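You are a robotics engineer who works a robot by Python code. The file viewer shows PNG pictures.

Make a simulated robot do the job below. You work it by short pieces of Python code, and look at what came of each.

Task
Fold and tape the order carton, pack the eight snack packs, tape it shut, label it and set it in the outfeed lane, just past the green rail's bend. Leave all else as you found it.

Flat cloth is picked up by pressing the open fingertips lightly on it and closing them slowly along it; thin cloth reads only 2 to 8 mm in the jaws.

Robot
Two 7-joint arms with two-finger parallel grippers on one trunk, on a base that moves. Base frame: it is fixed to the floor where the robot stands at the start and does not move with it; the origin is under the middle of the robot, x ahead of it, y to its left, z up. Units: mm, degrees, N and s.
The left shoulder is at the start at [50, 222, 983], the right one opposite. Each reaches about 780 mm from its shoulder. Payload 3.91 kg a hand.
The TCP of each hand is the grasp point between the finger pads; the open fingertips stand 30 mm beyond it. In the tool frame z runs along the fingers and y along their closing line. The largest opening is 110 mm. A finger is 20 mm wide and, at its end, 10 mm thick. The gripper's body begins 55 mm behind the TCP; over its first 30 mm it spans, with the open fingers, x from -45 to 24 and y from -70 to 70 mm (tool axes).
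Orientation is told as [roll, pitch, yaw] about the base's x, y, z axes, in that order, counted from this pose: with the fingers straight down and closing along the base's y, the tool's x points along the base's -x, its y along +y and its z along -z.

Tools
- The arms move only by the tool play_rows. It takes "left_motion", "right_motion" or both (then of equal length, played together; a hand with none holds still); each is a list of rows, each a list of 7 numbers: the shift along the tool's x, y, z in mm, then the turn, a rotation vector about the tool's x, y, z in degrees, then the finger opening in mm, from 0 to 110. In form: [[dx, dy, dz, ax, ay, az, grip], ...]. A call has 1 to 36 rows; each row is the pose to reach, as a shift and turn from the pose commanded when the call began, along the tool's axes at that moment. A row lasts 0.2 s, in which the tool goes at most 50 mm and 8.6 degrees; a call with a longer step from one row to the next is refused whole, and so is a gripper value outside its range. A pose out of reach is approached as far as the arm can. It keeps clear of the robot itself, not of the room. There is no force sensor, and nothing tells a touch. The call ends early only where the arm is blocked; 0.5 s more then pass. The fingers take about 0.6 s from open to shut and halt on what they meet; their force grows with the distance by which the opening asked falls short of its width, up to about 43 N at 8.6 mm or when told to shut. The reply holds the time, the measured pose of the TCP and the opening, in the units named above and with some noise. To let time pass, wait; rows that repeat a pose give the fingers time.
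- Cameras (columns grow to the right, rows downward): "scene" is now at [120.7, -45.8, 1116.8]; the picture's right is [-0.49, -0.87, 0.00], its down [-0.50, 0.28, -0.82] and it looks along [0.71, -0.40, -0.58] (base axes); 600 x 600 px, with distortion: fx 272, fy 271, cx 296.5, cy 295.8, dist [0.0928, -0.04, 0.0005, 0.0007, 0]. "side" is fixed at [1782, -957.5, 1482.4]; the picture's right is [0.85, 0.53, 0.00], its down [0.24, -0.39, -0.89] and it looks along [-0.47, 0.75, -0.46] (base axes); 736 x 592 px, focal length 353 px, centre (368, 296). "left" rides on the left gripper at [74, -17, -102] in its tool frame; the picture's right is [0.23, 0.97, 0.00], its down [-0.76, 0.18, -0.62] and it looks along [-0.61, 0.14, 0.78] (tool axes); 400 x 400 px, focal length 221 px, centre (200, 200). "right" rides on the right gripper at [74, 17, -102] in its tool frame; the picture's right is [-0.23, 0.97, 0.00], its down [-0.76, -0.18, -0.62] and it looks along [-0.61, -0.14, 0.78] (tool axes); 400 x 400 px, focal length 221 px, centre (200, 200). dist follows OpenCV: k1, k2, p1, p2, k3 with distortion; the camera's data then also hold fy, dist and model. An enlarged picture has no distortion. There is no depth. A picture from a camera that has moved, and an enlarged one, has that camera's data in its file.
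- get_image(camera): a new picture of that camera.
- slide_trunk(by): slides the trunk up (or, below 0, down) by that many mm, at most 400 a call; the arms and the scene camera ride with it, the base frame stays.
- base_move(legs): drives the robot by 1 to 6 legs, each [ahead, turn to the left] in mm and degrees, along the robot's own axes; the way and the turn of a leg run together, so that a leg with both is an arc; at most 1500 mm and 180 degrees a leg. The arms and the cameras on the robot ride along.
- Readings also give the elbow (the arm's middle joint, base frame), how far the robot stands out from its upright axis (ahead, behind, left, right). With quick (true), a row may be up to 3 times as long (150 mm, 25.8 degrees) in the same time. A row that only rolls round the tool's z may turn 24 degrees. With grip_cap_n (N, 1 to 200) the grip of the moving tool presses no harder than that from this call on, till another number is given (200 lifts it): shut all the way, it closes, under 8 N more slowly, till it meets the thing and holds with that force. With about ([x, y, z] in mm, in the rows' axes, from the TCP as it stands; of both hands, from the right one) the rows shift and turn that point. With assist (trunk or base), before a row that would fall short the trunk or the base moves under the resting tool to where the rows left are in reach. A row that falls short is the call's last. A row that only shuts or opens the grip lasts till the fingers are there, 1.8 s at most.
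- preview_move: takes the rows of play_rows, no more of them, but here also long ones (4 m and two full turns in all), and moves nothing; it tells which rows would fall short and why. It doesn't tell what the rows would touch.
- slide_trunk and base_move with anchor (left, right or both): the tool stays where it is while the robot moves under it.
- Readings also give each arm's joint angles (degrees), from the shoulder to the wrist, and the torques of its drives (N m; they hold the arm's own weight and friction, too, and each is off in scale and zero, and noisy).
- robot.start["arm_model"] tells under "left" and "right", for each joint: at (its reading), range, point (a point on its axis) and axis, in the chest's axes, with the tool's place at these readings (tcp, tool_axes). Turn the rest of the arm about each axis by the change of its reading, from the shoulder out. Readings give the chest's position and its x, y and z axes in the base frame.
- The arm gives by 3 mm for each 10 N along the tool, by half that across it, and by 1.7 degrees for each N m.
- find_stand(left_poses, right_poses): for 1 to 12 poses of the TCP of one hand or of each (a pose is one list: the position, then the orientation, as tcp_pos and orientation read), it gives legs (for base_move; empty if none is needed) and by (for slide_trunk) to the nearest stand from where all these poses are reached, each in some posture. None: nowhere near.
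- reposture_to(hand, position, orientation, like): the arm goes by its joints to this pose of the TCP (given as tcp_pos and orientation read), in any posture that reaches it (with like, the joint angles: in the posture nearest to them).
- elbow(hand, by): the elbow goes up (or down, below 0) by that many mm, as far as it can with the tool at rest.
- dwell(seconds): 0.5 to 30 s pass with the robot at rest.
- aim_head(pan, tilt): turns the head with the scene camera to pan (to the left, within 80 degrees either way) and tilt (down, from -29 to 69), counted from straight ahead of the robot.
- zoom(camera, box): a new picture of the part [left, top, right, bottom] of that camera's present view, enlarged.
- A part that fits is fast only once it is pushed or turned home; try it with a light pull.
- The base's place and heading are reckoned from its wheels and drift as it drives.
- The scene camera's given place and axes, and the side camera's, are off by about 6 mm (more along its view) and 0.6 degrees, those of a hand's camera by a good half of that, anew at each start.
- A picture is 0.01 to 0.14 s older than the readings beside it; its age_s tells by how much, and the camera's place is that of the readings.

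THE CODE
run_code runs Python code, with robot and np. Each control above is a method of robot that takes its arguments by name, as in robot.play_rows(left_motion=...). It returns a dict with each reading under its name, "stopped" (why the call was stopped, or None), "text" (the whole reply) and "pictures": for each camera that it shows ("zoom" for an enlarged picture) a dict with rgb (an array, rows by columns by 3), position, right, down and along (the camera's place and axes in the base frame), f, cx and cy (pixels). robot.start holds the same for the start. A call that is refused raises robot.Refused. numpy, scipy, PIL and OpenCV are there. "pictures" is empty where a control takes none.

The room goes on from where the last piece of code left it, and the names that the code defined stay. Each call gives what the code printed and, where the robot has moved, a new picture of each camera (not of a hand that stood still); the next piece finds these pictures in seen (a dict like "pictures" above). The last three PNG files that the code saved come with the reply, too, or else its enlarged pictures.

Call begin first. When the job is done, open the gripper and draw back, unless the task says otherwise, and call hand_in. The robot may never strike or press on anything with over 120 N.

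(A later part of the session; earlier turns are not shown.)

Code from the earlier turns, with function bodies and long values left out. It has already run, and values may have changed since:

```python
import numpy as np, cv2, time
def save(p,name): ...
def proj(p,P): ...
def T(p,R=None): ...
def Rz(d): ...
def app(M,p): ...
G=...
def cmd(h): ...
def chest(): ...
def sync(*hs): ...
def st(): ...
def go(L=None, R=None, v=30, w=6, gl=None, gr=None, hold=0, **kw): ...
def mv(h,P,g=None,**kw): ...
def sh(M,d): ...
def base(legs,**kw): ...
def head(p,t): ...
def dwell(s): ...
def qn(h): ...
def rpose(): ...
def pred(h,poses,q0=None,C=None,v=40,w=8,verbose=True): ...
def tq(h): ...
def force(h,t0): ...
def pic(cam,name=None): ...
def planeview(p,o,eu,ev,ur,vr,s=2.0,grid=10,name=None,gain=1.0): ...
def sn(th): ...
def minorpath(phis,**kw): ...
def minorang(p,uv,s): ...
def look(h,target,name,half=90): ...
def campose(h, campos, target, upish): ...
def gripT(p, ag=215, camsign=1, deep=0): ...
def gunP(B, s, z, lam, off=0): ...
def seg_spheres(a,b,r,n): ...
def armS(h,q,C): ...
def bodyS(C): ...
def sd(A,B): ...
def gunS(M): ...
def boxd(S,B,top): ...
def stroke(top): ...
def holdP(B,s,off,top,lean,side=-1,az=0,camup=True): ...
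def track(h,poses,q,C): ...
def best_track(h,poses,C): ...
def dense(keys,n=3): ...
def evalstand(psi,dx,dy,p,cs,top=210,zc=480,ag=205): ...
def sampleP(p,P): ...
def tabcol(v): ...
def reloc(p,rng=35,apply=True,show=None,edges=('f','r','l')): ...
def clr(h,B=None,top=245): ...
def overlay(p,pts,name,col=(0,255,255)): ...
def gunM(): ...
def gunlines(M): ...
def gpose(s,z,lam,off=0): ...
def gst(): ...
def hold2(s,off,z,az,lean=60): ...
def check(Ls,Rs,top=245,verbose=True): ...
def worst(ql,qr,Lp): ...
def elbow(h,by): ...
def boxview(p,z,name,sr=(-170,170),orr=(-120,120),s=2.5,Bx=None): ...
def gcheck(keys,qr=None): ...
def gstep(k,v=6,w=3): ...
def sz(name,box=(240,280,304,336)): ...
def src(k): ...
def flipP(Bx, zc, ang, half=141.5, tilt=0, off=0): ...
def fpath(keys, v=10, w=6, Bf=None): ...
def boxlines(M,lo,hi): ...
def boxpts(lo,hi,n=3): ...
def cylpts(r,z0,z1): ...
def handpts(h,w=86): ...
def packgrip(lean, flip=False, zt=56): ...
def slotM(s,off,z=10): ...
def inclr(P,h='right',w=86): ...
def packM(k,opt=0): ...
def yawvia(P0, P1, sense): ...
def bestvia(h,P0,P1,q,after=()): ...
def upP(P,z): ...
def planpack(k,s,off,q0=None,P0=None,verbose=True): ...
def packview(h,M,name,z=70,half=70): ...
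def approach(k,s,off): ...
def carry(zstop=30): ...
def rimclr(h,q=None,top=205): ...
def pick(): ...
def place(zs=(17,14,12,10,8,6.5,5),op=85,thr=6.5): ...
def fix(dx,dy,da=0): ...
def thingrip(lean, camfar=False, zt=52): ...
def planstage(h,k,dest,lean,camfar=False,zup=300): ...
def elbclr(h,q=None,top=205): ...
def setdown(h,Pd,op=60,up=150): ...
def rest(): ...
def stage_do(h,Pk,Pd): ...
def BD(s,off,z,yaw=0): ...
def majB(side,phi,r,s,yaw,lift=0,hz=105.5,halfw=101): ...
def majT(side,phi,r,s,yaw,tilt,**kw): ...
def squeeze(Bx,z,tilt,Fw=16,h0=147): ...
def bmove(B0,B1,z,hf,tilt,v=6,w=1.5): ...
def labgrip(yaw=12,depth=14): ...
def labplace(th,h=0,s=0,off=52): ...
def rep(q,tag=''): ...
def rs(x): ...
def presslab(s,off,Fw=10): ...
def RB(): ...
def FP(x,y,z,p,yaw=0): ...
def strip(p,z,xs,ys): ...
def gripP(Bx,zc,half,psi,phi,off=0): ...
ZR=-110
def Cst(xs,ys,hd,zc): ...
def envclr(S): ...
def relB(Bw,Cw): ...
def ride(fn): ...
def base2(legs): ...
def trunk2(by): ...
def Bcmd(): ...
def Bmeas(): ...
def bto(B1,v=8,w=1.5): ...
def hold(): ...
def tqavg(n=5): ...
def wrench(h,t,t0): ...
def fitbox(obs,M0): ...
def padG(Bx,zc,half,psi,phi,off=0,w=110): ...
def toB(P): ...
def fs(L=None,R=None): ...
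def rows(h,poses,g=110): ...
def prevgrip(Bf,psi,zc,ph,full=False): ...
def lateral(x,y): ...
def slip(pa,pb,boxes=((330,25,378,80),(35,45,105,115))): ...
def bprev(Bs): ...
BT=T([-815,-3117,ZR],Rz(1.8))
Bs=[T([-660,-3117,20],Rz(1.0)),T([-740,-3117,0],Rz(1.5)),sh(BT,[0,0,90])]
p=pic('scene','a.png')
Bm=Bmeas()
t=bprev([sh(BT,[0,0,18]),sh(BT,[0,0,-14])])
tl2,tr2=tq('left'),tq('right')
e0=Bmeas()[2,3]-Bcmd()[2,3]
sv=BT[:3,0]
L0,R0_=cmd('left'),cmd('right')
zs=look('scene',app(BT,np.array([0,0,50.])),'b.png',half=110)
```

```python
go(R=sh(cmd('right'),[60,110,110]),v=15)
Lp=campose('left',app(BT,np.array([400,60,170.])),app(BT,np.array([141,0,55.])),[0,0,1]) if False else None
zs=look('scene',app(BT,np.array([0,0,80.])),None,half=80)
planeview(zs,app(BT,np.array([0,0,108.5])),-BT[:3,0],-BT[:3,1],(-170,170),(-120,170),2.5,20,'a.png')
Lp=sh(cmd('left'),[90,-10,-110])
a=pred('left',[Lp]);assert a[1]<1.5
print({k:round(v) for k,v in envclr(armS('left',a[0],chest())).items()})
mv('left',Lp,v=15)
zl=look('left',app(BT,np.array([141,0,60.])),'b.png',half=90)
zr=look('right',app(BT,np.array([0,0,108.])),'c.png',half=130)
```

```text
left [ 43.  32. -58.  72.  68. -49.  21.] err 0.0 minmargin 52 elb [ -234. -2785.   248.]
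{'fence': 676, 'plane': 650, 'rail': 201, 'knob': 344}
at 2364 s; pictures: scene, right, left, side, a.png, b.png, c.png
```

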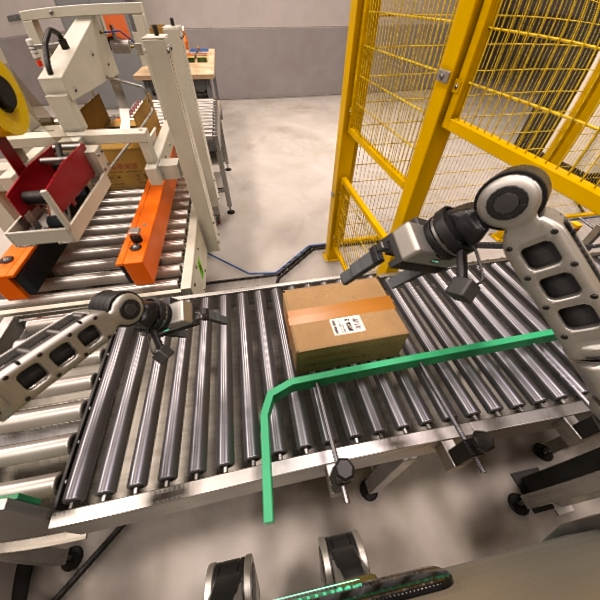

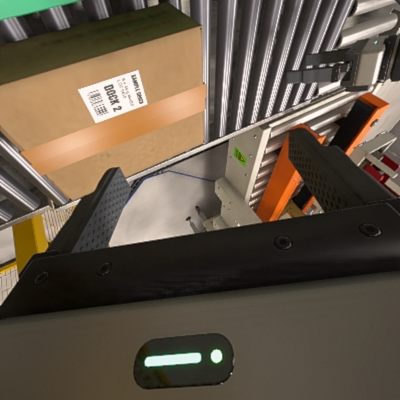

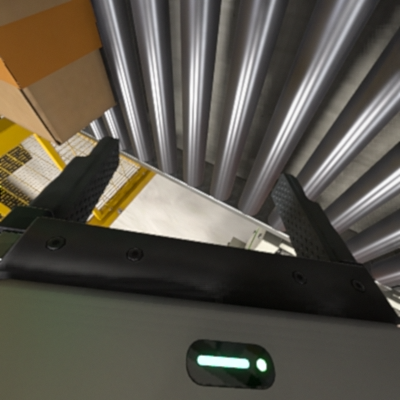

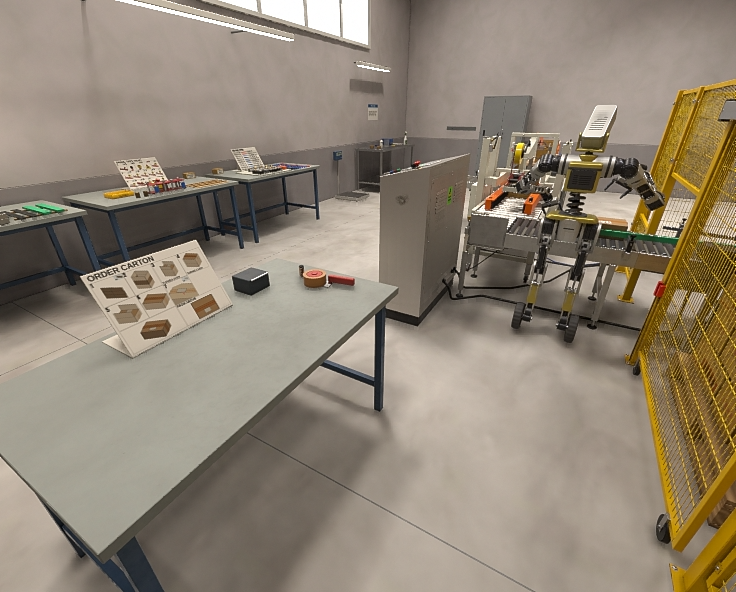

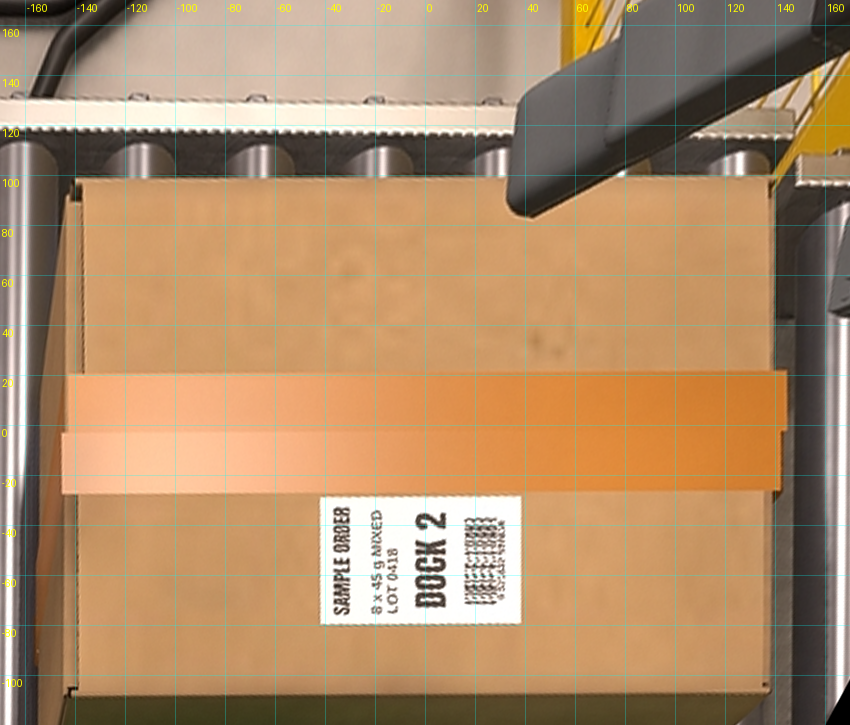

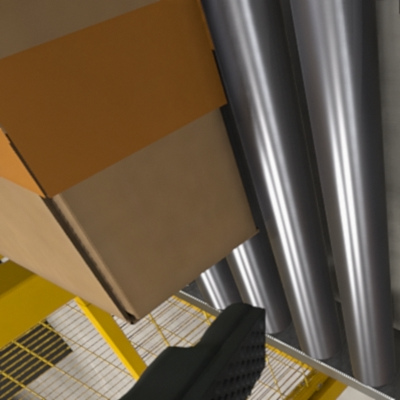

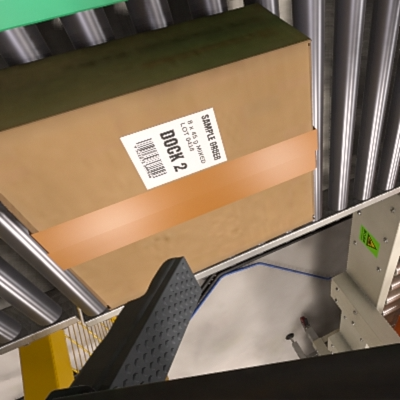

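```python
RBn=RB()
Lq=sh(cmd('left'),[0,120,200]);Rq=sh(cmd('right'),[70,30,10])
a=pred('left',[Lq]);b=pred('right',[Rq]);assert a[1]<1.5 and b[1]<1.5
go(L=Lq,R=Rq,v=20);sync('left','right')
e=envclr(armS('right',qn('right'),chest()));print(e,G.r['stands out'])
assert G.r['stands out'][3]<470
pA=pic('scene')
base([[-450,0]]);print(rpose())
dwell(10)
head(-10,35)
p=pic('scene');zs=look('scene',app(BT,np.array([0,0,60.])),'a.png',half=90)
print([proj(zs,app(BT,np.array(c,float))).round(0) for c in [(141,102,108),(-141,102,108),(141,-102,108),(-141,-102,108)]])
z=robot.zoom(camera='side',box=[60,220,420,420])['pictures']['zoom'];save(z,'b.png')
z=robot.zoom(camera='side',box=[380,180,736,592])['pictures']['zoom'];save(z,'c.png')
```

```text
left [ 47.  54. -49. 123.  69. -72.  53.] err 0.0 minmargin 21 elb [ -145. -2746.   316.]
right [ 29.  37. -20. 128.  63. -95.  43.] err 0.0 minmargin 16 elb [ -997. -2734.   232.]
{'fence': np.float64(107.77618641337543), 'plane': np.float64(84.63670200602701), 'rail': np.float64(251.4852547098531), 'knob': np.float64(174.04506550120396)} [456.0, 293.0, 527.0, 458.0]
(np.float64(-599.752252609233), np.float64(-2101.0894327277765), np.float64(-89.83297394627573))
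[array([197., 331.]), array([449., 302.]), array([175., 236.]), array([393., 214.])]
at 2381 s; pictures: scene, right, left, side, a.png, b.png, c.png
```

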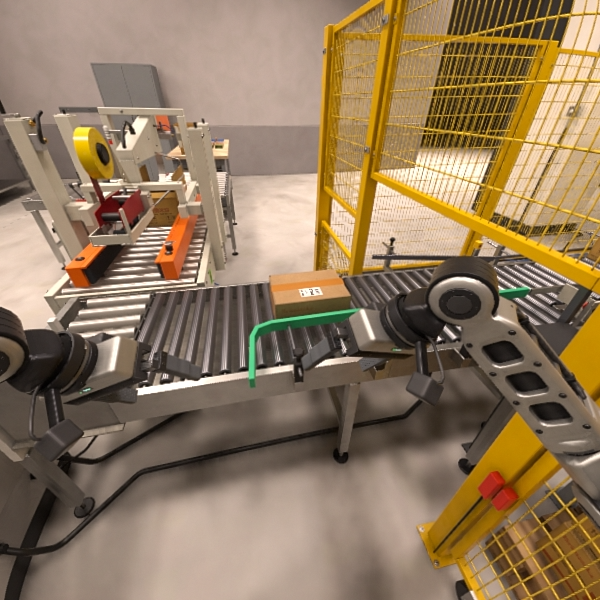

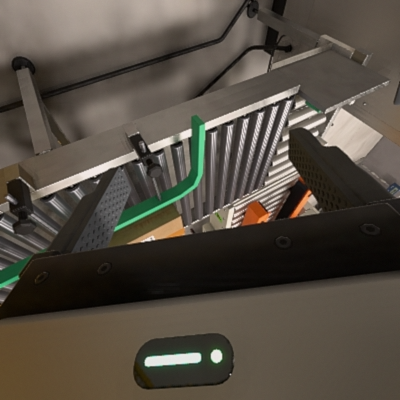

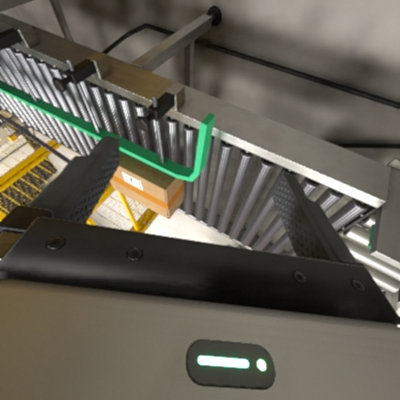

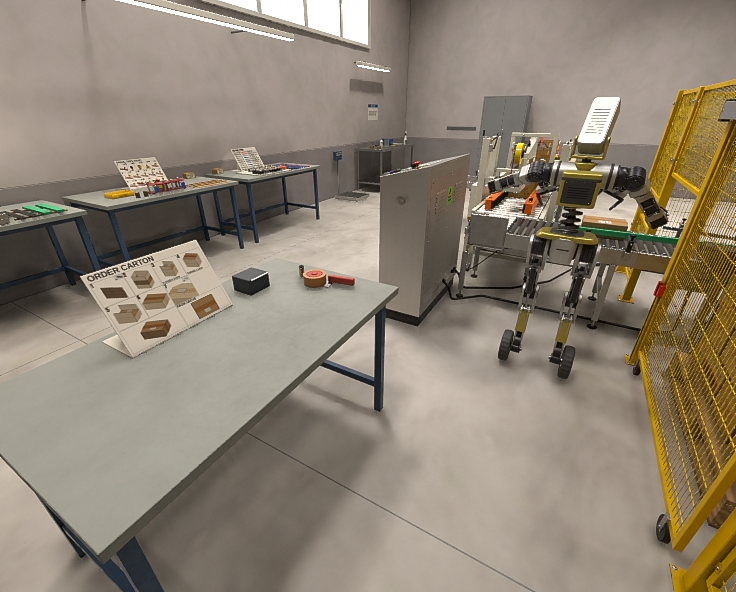

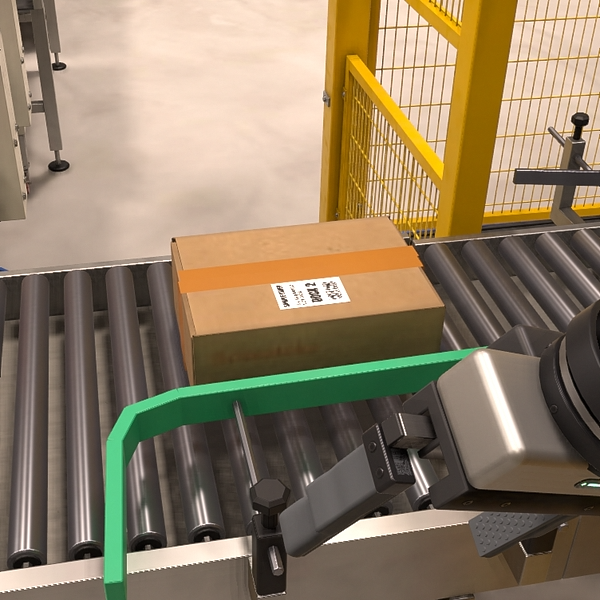

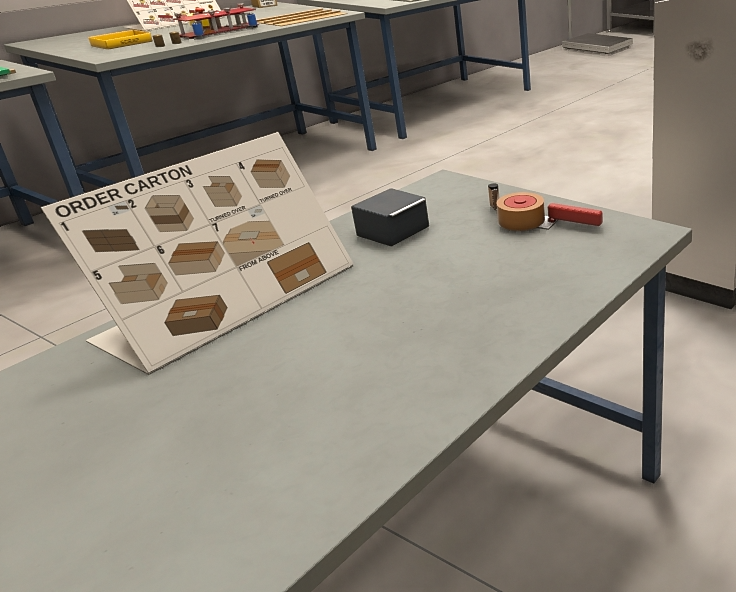

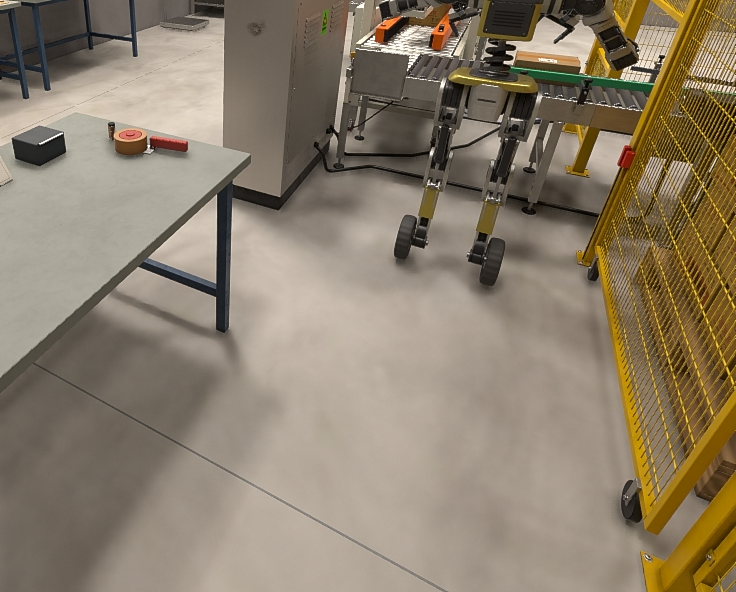

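Request:
hand_in()

```text
Handed in.
```

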